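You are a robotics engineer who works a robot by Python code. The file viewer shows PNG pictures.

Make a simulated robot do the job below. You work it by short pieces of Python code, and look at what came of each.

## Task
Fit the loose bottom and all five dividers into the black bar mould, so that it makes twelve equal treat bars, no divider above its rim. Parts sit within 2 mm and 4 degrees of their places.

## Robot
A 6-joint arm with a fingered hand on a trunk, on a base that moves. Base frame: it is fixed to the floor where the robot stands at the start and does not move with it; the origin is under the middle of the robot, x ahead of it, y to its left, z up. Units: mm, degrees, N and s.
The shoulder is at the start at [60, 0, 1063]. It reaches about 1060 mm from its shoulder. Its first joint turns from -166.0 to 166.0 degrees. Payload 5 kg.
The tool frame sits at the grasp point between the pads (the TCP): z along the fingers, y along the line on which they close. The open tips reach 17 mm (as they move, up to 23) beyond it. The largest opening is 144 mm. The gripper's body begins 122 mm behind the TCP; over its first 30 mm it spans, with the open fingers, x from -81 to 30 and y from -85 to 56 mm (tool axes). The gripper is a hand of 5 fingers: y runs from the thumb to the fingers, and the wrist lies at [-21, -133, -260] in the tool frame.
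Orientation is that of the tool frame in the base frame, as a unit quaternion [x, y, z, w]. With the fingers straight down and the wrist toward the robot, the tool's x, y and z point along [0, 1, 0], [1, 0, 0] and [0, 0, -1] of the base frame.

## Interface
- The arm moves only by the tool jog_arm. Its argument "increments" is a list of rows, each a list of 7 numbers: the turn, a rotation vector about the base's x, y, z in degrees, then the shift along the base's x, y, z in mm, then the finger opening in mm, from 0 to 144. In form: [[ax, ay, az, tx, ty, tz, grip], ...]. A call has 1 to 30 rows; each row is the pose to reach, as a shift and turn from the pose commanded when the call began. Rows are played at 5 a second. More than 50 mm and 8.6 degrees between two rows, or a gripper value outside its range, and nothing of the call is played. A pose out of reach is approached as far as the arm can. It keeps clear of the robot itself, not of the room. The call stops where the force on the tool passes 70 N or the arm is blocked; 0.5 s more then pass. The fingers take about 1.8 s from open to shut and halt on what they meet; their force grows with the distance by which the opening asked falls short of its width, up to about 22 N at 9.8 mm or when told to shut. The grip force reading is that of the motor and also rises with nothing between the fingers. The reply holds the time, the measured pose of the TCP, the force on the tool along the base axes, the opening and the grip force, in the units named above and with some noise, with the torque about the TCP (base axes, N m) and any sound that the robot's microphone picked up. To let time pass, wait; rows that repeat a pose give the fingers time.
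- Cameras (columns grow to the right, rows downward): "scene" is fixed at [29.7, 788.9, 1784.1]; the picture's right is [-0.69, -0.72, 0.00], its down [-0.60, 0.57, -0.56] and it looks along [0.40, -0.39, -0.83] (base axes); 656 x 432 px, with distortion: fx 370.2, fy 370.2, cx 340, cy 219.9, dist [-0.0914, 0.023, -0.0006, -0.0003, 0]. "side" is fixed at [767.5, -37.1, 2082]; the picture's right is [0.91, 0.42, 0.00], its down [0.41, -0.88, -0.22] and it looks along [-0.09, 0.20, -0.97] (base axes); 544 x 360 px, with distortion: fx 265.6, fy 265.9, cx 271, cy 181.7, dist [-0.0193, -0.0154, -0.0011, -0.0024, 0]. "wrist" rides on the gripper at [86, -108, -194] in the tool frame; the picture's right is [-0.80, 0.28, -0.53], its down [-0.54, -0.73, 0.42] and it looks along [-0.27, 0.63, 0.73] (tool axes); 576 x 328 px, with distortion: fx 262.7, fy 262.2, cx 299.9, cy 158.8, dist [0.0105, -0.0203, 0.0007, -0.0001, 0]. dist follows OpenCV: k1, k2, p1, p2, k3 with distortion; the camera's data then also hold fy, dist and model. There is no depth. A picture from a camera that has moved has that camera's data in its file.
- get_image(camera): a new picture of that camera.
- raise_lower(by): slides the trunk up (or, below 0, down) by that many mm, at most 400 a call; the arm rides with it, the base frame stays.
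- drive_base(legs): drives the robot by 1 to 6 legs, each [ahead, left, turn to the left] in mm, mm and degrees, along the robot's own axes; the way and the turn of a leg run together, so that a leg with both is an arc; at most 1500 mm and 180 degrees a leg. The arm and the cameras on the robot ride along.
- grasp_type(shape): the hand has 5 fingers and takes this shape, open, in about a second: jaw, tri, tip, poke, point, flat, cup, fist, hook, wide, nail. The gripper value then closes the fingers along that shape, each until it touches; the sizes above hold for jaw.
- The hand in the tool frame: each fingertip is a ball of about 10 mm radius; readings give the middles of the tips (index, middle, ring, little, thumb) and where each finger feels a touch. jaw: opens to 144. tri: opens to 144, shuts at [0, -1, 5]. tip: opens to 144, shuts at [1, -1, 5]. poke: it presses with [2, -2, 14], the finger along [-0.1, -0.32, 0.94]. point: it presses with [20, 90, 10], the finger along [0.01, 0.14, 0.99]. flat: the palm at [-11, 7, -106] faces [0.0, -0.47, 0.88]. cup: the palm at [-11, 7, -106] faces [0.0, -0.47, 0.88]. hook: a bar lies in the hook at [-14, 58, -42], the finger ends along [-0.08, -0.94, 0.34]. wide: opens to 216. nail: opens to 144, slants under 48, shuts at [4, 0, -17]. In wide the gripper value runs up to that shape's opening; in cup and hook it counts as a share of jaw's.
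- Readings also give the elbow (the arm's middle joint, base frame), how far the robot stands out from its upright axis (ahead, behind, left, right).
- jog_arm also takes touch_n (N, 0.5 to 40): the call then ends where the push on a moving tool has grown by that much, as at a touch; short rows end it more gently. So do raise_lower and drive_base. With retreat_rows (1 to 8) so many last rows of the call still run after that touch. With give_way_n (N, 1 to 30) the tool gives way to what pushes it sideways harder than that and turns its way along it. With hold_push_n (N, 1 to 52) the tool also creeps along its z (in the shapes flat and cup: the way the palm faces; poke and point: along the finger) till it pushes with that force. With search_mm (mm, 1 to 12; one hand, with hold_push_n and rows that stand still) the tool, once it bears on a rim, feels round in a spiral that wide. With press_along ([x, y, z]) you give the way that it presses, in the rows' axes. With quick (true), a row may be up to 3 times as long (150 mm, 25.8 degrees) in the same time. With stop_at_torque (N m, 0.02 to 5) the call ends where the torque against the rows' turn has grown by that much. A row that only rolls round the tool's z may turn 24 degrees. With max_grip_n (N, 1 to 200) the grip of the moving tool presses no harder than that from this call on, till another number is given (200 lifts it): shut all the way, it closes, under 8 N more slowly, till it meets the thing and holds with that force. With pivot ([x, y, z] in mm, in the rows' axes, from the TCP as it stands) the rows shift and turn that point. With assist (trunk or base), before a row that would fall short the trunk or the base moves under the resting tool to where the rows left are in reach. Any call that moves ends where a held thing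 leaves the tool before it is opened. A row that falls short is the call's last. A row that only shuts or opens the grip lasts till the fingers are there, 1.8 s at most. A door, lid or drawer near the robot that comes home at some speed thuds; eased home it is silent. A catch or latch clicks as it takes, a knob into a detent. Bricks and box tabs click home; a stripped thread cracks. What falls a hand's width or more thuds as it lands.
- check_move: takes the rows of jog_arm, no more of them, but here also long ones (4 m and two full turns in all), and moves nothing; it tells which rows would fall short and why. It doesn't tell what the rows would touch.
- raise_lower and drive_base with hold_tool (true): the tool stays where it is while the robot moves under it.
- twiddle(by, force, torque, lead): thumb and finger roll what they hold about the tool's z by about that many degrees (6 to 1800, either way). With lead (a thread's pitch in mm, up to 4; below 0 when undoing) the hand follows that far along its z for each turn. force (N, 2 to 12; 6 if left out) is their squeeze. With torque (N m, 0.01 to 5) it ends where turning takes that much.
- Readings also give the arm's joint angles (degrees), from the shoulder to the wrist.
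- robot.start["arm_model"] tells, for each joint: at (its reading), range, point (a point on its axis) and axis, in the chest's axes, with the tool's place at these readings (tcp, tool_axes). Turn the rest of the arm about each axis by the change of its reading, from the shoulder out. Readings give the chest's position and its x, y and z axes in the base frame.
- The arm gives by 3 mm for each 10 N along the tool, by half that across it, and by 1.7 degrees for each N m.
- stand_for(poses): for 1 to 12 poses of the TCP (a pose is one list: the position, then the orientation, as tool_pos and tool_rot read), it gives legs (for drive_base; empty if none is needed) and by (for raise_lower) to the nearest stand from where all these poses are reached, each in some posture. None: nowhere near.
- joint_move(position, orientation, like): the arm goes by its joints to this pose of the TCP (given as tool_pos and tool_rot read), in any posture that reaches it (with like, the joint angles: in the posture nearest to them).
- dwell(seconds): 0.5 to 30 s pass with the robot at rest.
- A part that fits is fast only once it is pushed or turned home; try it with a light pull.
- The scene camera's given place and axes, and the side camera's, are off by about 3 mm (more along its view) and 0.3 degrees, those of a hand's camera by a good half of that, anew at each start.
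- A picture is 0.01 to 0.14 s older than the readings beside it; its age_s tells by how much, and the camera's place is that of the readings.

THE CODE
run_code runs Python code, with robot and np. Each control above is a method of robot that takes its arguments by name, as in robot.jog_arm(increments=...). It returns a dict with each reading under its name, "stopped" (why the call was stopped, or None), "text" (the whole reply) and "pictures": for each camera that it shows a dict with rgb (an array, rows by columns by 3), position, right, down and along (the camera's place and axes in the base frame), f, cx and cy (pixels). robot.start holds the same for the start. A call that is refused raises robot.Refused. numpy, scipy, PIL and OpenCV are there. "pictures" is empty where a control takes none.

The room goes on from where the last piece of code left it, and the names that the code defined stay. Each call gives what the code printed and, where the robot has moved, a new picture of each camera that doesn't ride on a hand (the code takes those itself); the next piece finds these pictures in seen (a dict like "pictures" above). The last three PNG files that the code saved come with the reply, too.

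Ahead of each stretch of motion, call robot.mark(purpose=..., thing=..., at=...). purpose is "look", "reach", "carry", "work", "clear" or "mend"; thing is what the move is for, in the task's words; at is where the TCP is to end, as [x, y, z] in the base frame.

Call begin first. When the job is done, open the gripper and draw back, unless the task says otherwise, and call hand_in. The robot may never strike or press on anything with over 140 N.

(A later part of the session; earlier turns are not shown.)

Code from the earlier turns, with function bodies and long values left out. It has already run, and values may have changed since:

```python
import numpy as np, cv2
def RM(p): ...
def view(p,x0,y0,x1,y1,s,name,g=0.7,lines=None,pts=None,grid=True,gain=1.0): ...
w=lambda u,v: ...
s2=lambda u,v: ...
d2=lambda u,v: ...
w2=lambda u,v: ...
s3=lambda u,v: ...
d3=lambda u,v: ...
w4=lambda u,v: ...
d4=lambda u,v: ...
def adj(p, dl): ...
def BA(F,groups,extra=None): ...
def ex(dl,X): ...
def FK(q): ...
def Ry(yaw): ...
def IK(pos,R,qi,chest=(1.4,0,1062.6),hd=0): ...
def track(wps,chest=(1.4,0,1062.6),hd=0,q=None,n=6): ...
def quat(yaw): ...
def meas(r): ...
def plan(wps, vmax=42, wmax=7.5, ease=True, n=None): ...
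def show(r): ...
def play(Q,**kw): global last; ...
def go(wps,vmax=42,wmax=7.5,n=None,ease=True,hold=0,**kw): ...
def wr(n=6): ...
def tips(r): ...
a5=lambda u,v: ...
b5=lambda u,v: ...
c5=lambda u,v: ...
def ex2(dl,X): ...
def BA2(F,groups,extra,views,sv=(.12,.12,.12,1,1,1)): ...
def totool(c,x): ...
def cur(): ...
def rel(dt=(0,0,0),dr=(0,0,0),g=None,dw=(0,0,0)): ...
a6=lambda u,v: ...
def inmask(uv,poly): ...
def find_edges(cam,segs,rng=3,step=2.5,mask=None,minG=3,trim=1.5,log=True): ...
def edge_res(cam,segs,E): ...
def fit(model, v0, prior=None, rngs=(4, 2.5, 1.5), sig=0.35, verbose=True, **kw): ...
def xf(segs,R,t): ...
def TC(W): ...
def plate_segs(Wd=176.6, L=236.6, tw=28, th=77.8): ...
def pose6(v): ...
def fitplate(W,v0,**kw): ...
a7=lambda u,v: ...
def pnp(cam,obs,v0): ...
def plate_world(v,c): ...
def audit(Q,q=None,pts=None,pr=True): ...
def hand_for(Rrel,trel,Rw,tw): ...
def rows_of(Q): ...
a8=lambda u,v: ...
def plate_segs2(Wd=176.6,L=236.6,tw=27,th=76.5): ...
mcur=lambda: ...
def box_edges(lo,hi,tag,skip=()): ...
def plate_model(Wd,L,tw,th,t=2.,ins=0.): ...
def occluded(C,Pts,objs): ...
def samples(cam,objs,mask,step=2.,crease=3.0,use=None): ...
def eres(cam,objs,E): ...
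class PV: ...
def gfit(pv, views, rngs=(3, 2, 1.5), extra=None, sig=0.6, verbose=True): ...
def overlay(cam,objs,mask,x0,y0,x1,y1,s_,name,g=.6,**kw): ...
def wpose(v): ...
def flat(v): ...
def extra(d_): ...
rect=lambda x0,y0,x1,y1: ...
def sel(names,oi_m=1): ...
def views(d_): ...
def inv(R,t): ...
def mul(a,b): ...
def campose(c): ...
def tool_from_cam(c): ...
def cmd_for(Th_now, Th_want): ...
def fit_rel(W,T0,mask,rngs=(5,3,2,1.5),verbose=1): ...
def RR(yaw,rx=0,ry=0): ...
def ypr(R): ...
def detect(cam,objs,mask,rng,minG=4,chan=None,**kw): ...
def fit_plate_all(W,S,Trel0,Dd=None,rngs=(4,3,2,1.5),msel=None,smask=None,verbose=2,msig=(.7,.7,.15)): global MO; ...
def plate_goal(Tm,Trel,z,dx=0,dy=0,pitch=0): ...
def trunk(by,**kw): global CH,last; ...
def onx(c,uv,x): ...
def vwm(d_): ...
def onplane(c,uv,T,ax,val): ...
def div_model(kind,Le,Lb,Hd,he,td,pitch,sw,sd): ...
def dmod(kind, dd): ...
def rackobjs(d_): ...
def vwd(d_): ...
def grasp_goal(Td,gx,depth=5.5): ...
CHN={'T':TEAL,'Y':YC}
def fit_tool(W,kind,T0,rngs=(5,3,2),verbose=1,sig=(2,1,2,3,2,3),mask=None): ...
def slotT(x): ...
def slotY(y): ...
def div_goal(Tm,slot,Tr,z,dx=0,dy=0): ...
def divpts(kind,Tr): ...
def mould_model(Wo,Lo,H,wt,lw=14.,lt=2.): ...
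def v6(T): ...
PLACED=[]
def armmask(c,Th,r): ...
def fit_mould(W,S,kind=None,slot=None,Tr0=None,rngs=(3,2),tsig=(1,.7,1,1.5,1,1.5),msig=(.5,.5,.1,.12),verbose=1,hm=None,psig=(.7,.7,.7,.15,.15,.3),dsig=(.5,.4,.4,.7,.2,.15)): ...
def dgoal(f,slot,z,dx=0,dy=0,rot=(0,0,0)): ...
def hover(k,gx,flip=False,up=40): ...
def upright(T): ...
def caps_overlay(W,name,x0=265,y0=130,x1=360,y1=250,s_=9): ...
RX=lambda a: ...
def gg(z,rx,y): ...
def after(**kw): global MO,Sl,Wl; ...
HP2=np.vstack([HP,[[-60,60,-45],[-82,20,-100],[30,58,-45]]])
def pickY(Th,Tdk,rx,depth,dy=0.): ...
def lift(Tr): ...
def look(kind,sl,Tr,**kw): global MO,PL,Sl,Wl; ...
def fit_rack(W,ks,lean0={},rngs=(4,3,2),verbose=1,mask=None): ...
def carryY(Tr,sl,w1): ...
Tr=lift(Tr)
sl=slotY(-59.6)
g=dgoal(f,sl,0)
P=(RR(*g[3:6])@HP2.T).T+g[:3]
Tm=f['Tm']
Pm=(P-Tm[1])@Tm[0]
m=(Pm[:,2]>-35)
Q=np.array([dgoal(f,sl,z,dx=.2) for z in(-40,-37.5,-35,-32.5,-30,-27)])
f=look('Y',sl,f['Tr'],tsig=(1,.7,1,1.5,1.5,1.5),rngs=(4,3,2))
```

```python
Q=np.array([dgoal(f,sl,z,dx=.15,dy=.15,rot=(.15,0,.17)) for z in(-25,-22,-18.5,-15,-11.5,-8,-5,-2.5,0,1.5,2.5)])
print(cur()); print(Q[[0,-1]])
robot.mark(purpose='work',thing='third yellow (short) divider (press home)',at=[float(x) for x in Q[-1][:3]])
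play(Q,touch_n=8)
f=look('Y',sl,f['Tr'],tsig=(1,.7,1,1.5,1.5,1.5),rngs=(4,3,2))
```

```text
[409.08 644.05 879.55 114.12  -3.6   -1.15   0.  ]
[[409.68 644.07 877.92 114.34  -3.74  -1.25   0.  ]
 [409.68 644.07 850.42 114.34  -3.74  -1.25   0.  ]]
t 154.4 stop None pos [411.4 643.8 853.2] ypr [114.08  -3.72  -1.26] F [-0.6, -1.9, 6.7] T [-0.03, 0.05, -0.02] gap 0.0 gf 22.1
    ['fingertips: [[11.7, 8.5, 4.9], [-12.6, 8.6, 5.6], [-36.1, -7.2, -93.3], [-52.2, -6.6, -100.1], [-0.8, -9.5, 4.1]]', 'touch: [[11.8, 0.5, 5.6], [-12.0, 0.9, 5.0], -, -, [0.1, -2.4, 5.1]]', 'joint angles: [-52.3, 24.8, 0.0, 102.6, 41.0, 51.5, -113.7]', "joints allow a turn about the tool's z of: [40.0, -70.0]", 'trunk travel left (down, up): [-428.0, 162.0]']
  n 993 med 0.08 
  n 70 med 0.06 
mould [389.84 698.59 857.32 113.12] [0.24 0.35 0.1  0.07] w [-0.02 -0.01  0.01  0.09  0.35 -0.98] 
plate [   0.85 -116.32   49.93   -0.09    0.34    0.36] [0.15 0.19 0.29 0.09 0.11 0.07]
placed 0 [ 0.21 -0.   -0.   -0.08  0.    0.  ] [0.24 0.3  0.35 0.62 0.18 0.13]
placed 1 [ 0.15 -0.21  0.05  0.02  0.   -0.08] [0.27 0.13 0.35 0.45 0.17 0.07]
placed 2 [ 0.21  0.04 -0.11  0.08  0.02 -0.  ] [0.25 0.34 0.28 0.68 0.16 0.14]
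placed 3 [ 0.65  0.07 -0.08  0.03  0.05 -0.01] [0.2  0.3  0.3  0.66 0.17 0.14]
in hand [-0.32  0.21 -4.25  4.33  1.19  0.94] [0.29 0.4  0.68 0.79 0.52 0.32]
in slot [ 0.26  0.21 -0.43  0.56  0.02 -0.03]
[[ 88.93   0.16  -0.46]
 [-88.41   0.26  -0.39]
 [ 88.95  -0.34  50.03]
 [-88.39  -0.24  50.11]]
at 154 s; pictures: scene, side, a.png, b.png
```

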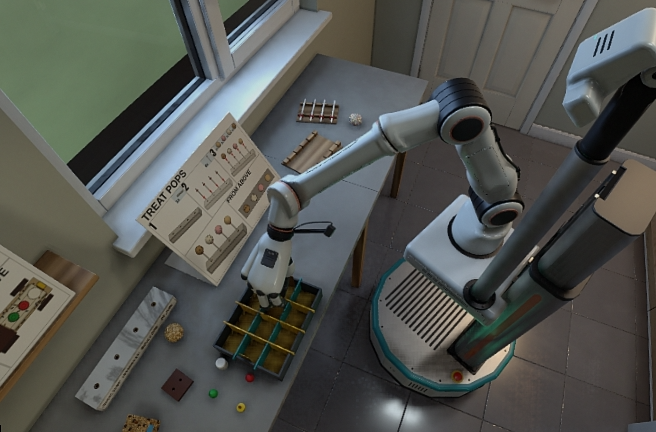

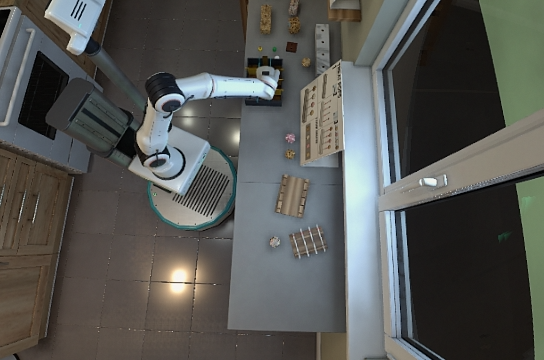

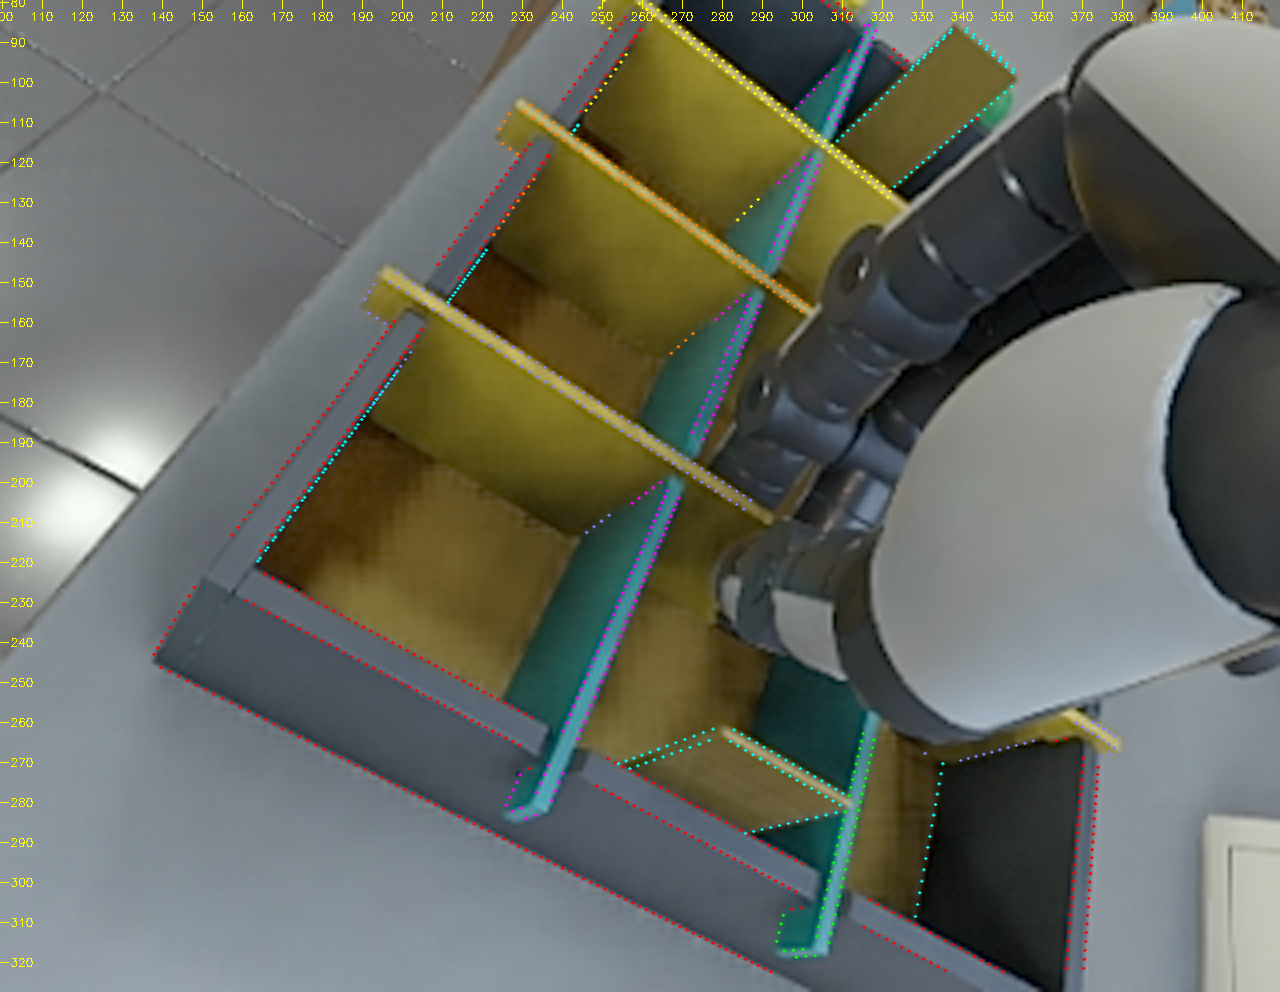

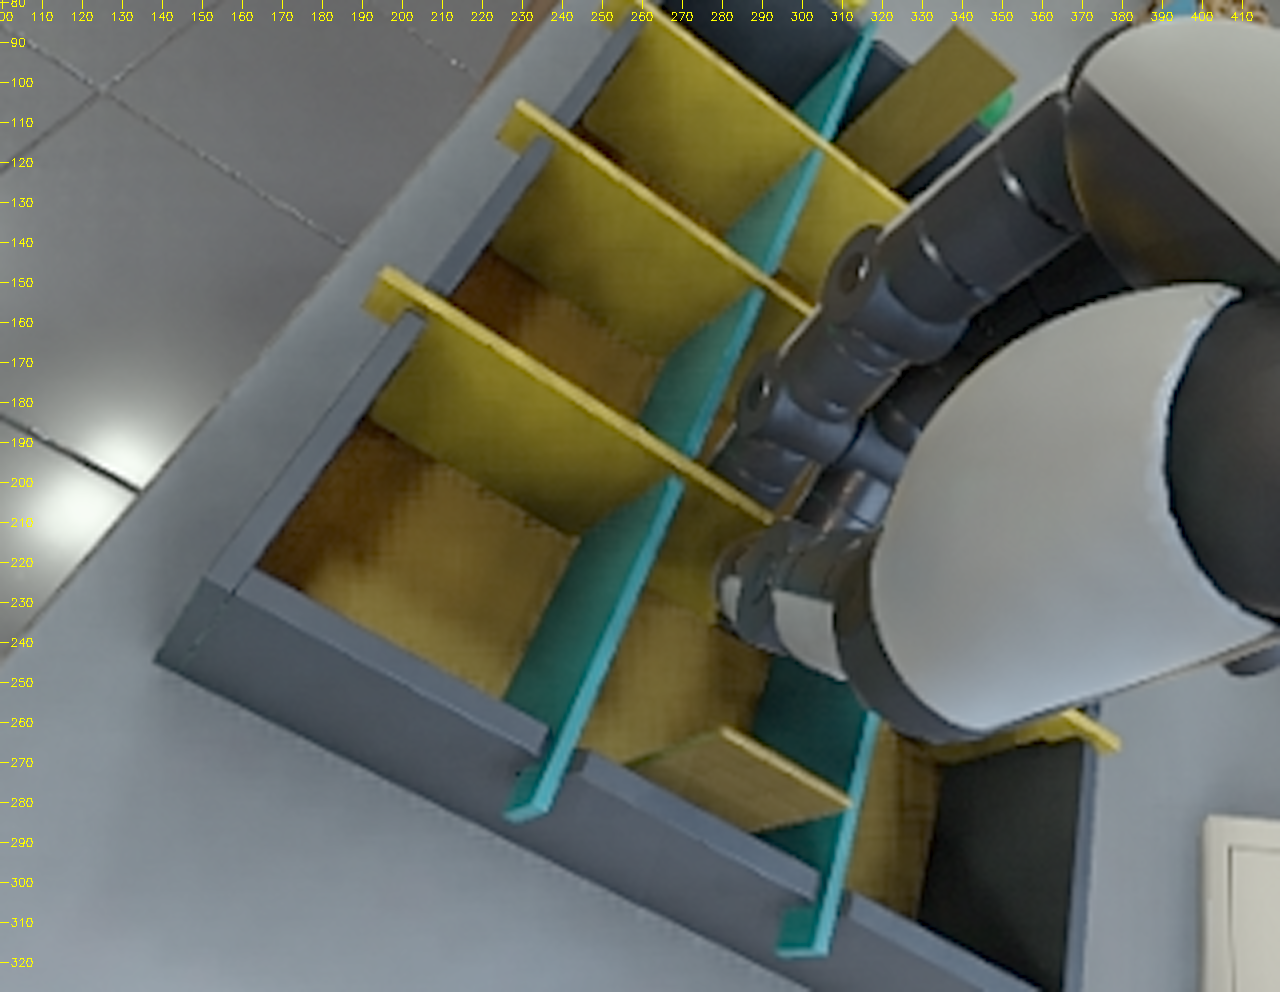

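```python
Q=np.array([rel(g=7),rel(dw=(0,0,1),g=14),rel(dw=(0,0,12),g=15),rel(dw=(0,0,32),g=15),rel(dw=(1,-2,58),g=18),rel(dw=(2,-4,75),g=22)])
robot.mark(purpose='clear',thing='third yellow (short) divider',at=[float(x) for x in Q[-1][:3]])
play(Q)
PLACED.append(['Y',sl,np.zeros(6)])
f=after()
view(Wl,100,60,420,328,4,'b.png',g=.6)
```

```text
t 157.8 stop None pos [412.9 640.6 925.7] ypr [114.19  -3.74  -1.15] F [-0.4, 0.0, 0.1] T [-0.02, 0.04, 0.01] gap 23.4 gf 0.1
    ['fingertips: [[12.7, 20.5, 5.0], [-13.3, 21.2, 4.9], [-35.7, -9.3, -78.4], [-51.7, -12.7, -88.7], [-0.2, -23.3, 4.5]]', 'joint angles: [-51.9, 19.2, 0.0, 99.5, 32.5, 58.4, -106.7]', "joints allow a turn about the tool's z of: [40.0, -70.0]", 'trunk travel left (down, up): [-428.0, 162.0]']
  n 866 med 0.07 
  n 73 med 0.06 
mould [389.82 698.5  857.32 113.09] [0.24 0.34 0.1  0.07] w [ 0.    0.03 -0.    0.76  0.85  0.41] 
plate [   0.83 -118.2    50.46   -0.3     0.29    0.19] [0.19 0.24 0.41 0.1  0.14 0.08]
placed 0 [ 0.24 -0.03  0.15 -0.23 -0.09 -0.04] [0.45 0.47 1.06 1.13 0.54 0.24]
placed 1 [ 0.19 -0.16  0.03  0.19  0.06 -0.08] [0.59 0.27 1.14 0.77 0.53 0.12]
placed 2 [ 0.41 -0.03 -0.23  0.27  0.08 -0.01] [0.47 0.55 0.64 1.43 0.39 0.28]
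placed 3 [ 0.87 -0.01 -0.35  0.26  0.13 -0.03] [0.36 0.5  0.72 1.07 0.42 0.26]
placed 4 [ 0.19 -0.1   0.24  0.02  0.01  0.03] [0.41 0.42 0.85 0.9  0.44 0.2 ]
at 158 s; pictures: scene, side, a.png, b.png
```

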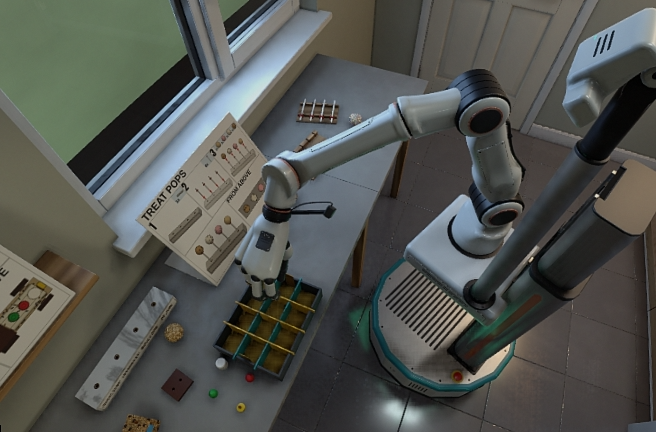

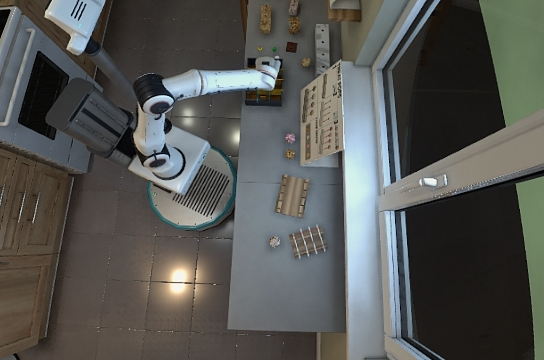

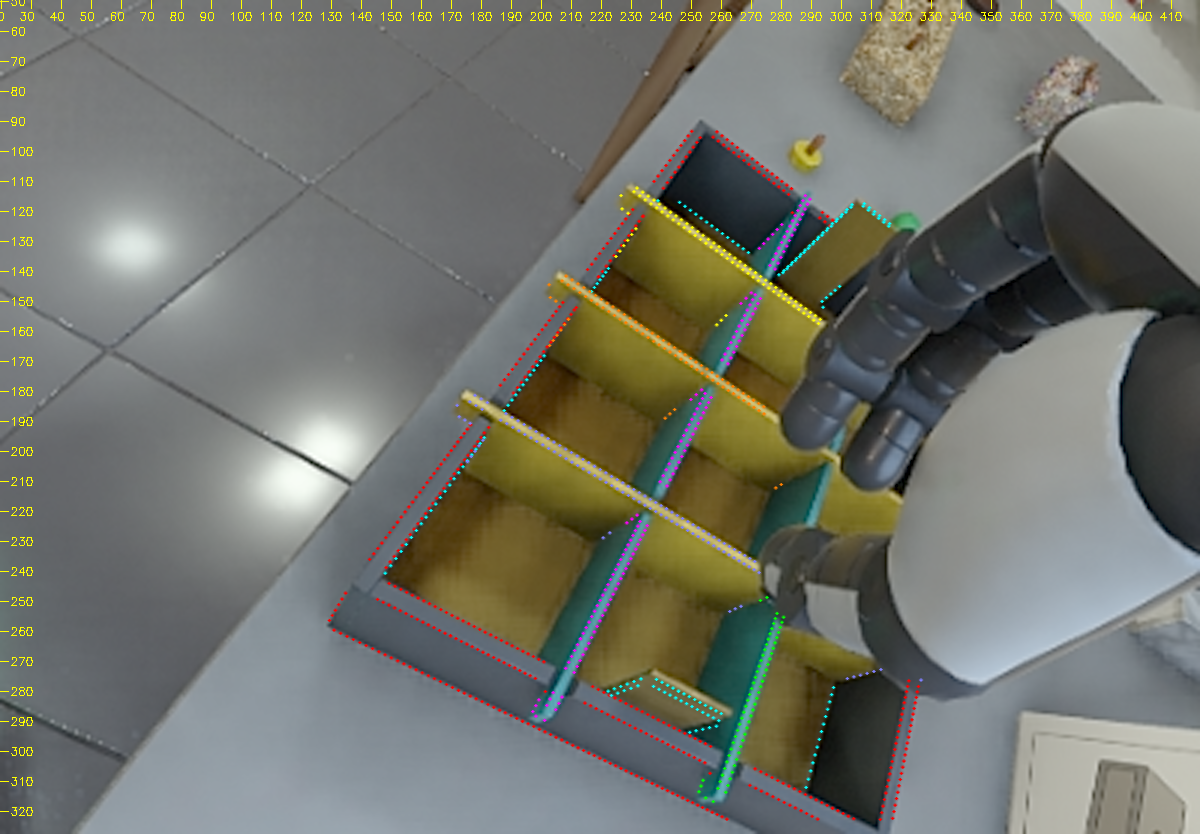

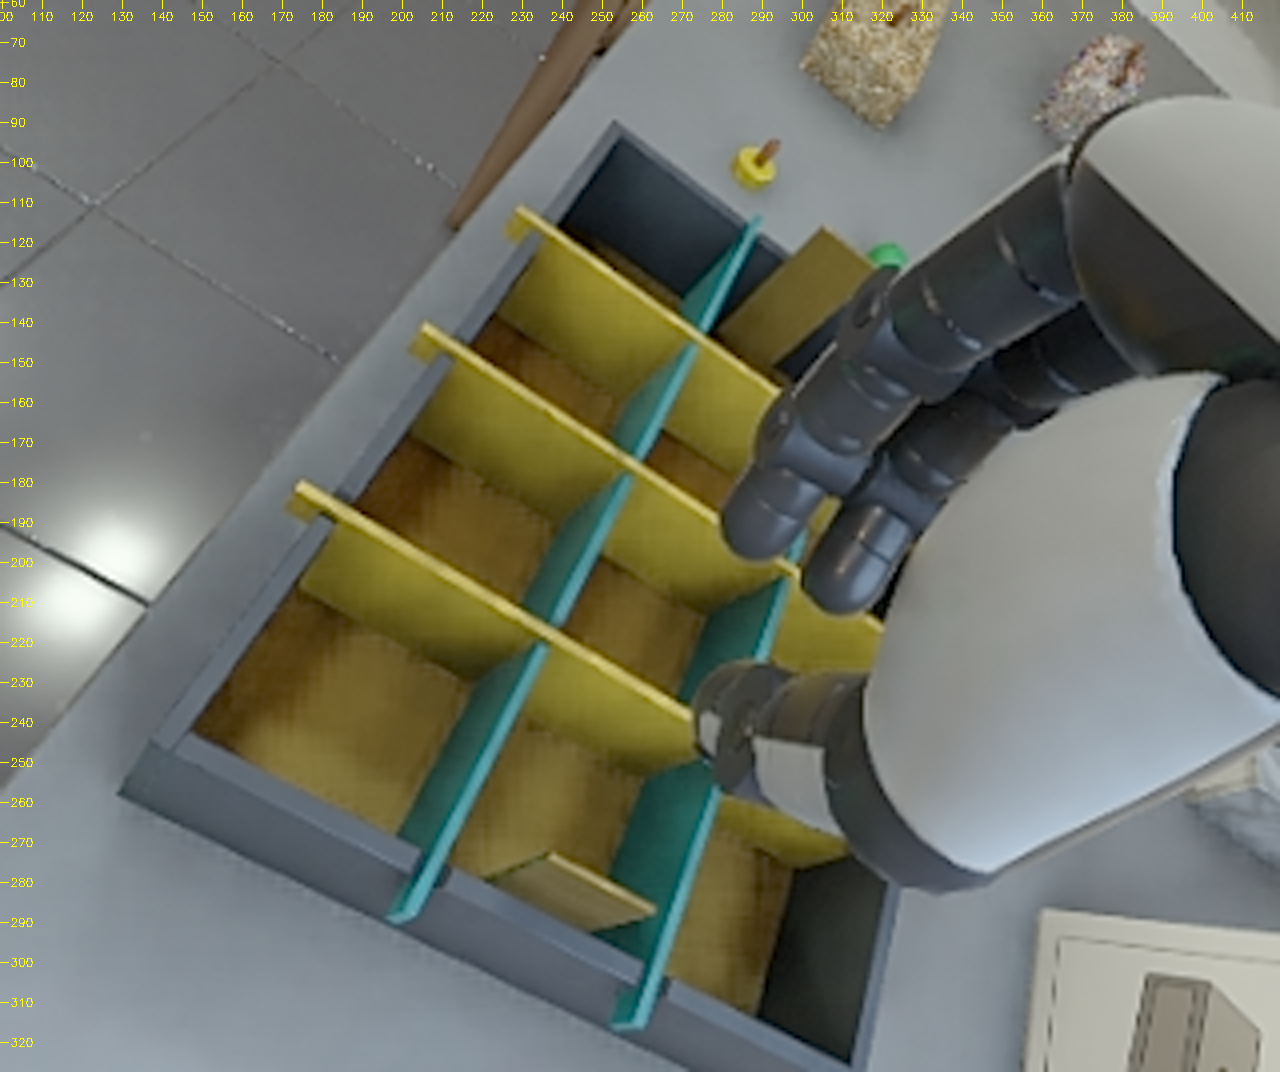

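```python
end=[420,490,1040,108,-3.7,0,70]
Q=plan([[414,610,975,113,-3.7,-.8,40],end])
A=audit(Q,pts=HP2,pr=False); print(len(Q),A[:,:2].max(0),A[:,2:4].min(0),A[:,5:].min(0),A[:,5:].max(0))
assert A[:,2].min()>45 and A[:,0].max()<1
robot.mark(purpose='clear',thing='black bar mould',at=[420.,490.,1040.])
play(Q)
f=after()
view(Wl,150,20,400,220,5,'b.png',g=.6)
overlay(*f['V'][0][:3],150,20,400,220,5,'a.png')
view(Sl,190,245,340,400,7,'c.png',g=.7)
```

```text
7 [0.   4.71] [216.08 921.77] [ -51.44   -3.65    0.     99.6    21.92   59.7  -106.9 ] [ -38.73   17.93    0.    110.85   31.34   74.98 -104.04]
t 159.6 stop None pos [ 421.6  491.5 1041.2] ypr [108.18  -3.75   0.21] F [0.1, 0.1, 0.0] T [0.0, -0.01, 0.0] gap 67.8 gf 0.1
    ['fingertips: [[11.9, 44.2, 4.7], [-12.1, 45.5, 6.0], [-35.7, -9.3, -78.4], [-51.7, -12.7, -88.7], [-0.5, -46.0, 4.3]]', 'joint angles: [-38.7, -3.5, 0.0, 110.6, 22.0, 75.2, -107.0]', "joints allow a turn about the tool's z of: [50.0, -60.0]", 'trunk travel left (down, up): [-428.0, 162.0]']
  n 369 med 0.08 
  n 98 med 0.07 
mould [389.95 698.45 857.32 113.16] [0.22 0.3  0.1  0.08] w [-0.05  0.08  0.03  0.16  0.23 -0.27] 
plate [   0.91 -118.1    50.45   -0.39    0.32    0.22] [0.6  0.62 0.61 0.14 0.15 0.17]
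placed 0 [ 0.03 -0.02  0.01  0.11  0.01 -0.05] [0.96 0.54 1.4  1.24 0.65 0.27]
placed 1 [ 0.39  0.01 -0.52  0.15  0.04 -0.09] [0.84 0.36 1.1  1.11 0.53 0.17]
placed 2 [ 0.19  0.11 -0.6  -0.05  0.07  0.01] [0.75 0.56 0.75 1.47 0.48 0.29]
placed 3 [ 0.04  0.1  -0.7   0.15  0.08  0.03] [0.78 0.53 0.77 1.22 0.51 0.28]
placed 4 [ 0.13 -0.06 -0.6  -0.47 -0.18  0.01] [0.64 0.52 0.84 0.81 0.52 0.27]
at 160 s; pictures: scene, side, b.png, a.png, c.png
```

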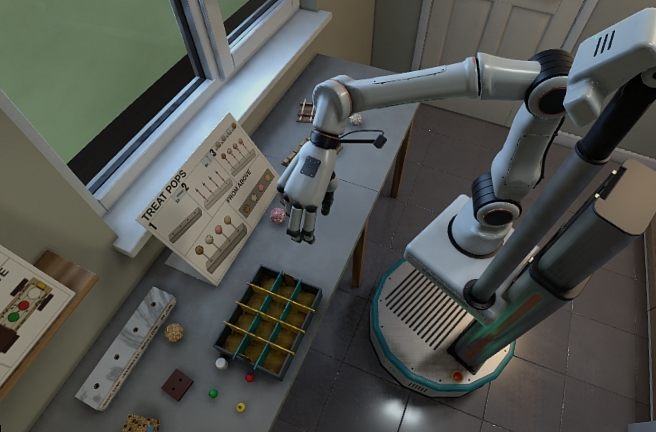

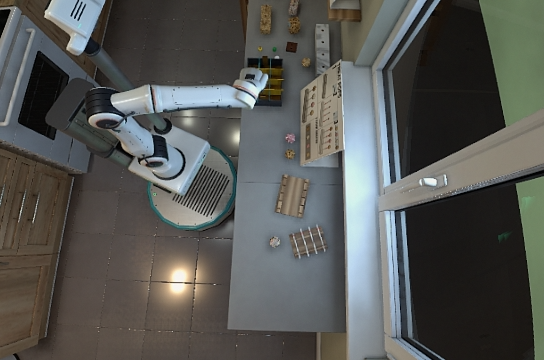

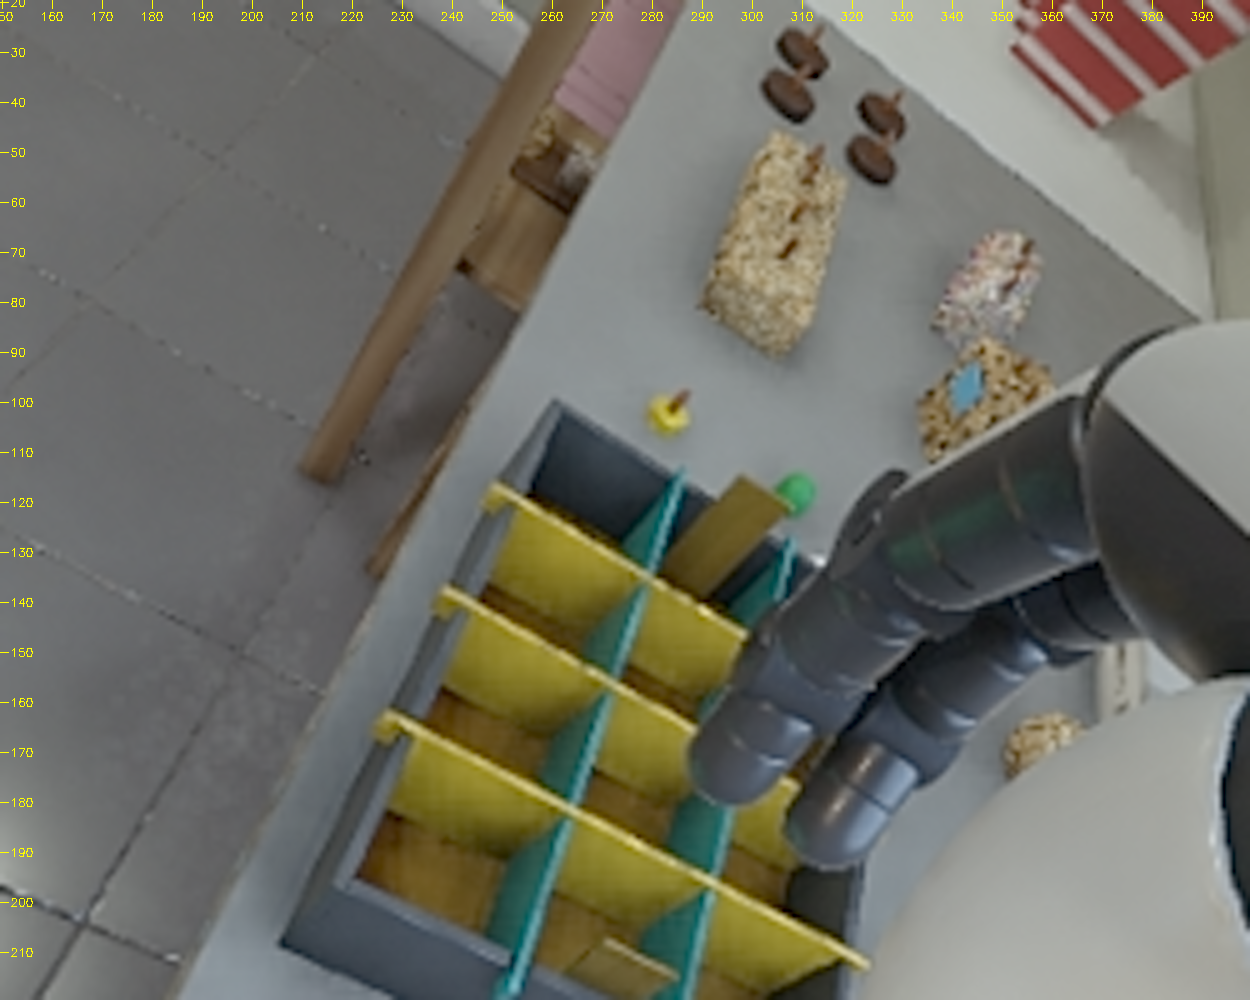

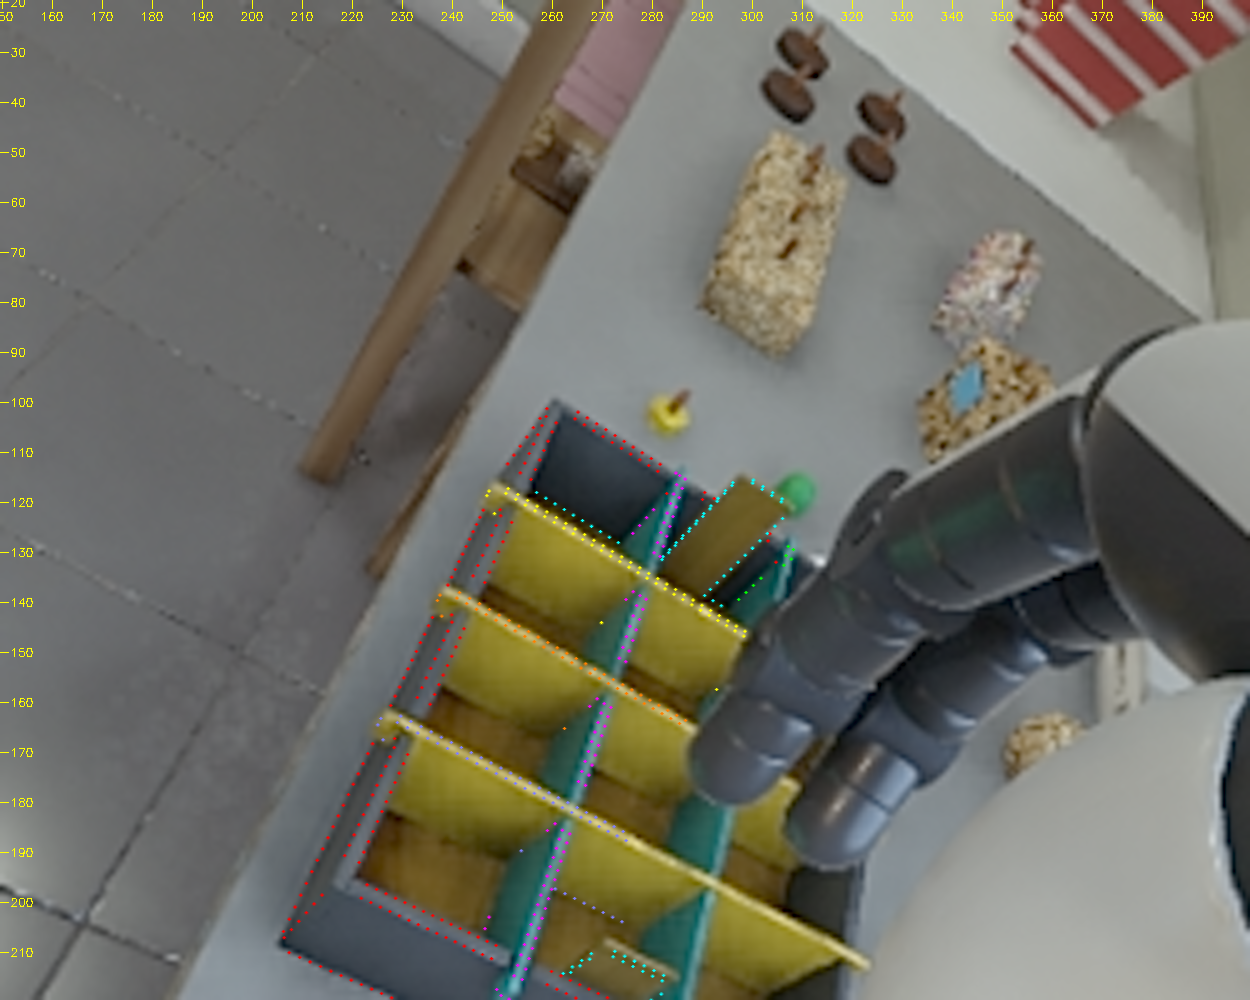

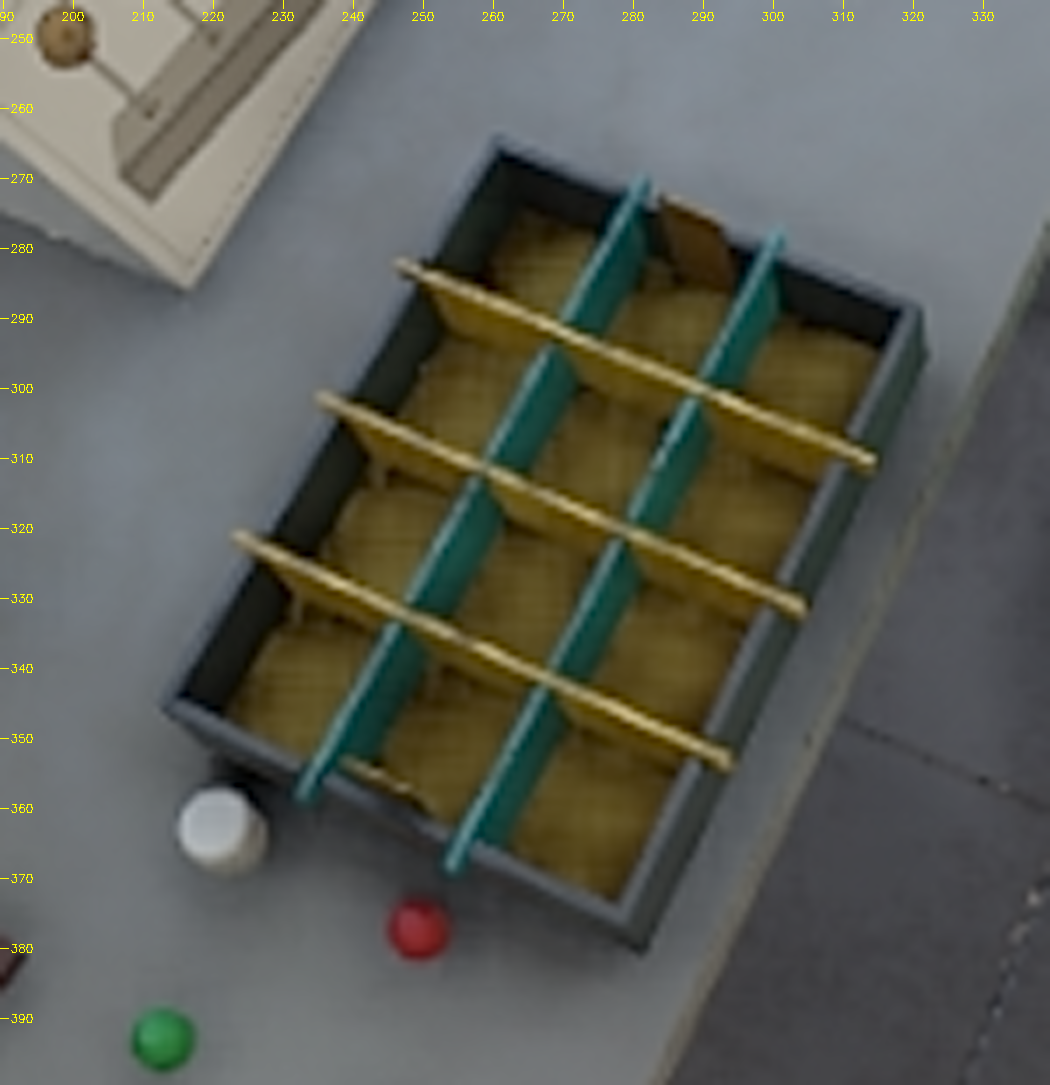

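```python
from PIL import Image
a=robot.start['pictures']['scene']['rgb']; b=seen['scene']['rgb']
c=robot.start['pictures']['side']['rgb']; d=seen['side']['rgb']
im=np.hstack([a[40:432,40:430],b[40:432,40:430]]); Image.fromarray(im.astype(np.uint8)).resize((im.shape[1]*2,im.shape[0]*2),Image.LANCZOS).save('a.png')
im=np.hstack([c[0:290,215:375],d[0:290,215:375]]); Image.fromarray(im.astype(np.uint8)).resize((im.shape[1]*4,im.shape[0]*4),Image.LANCZOS).save('b.png')
```

```text
at 160 s; pictures: a.png, b.png
```

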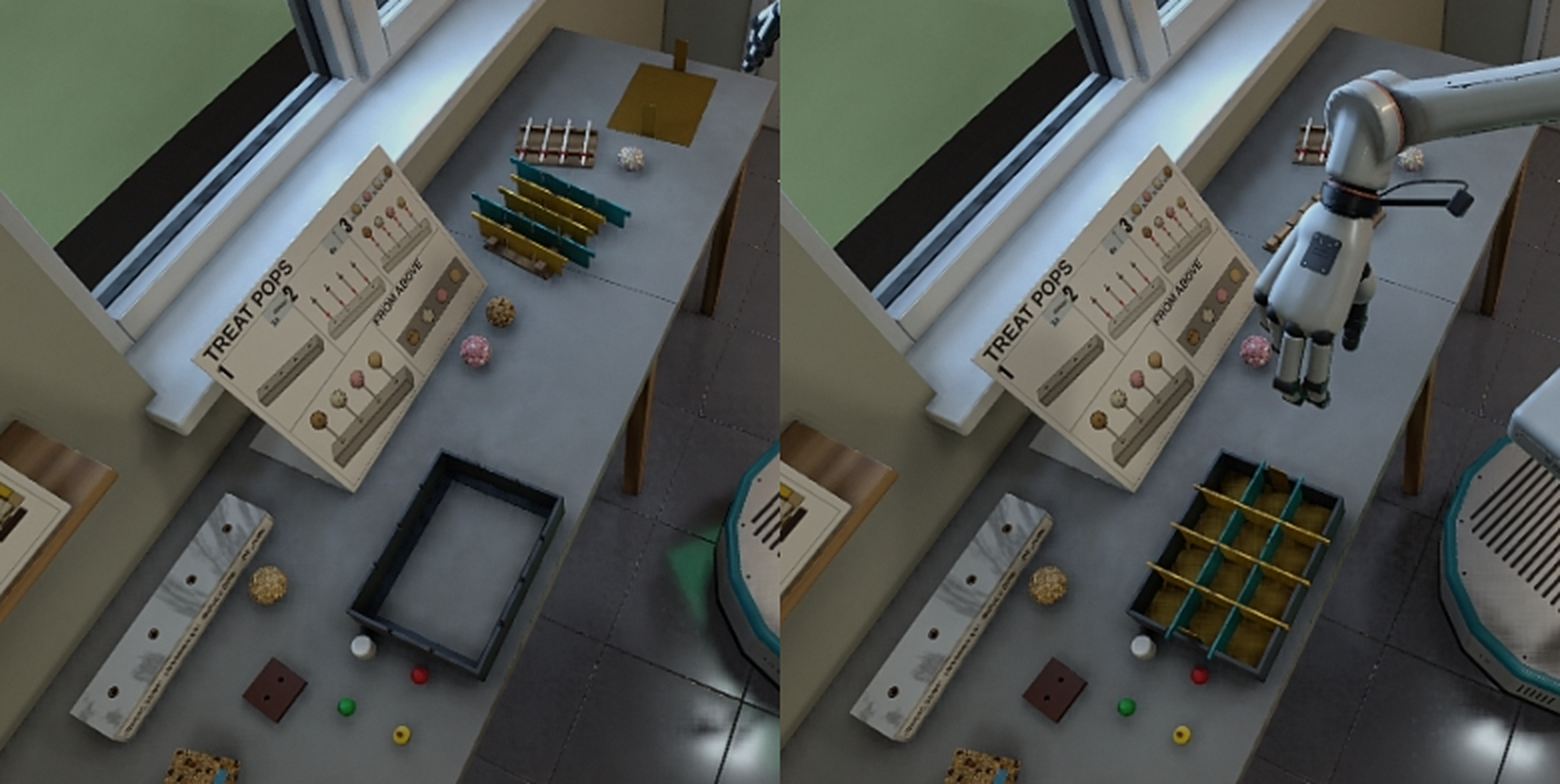

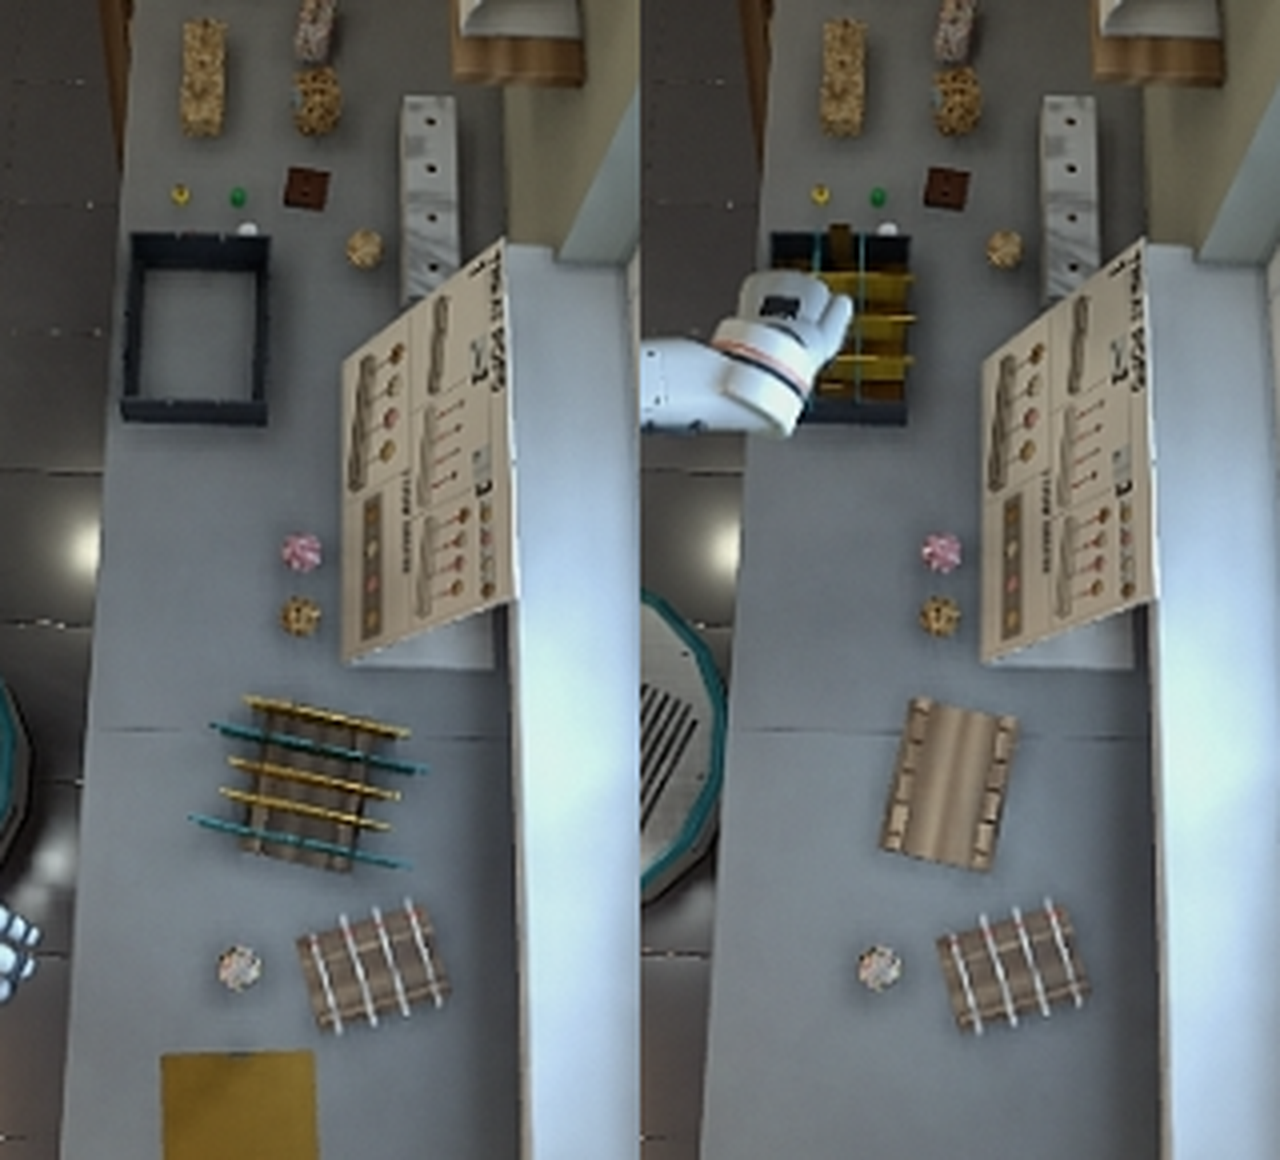

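Request:
hand_in()

```text
Handed in.
```

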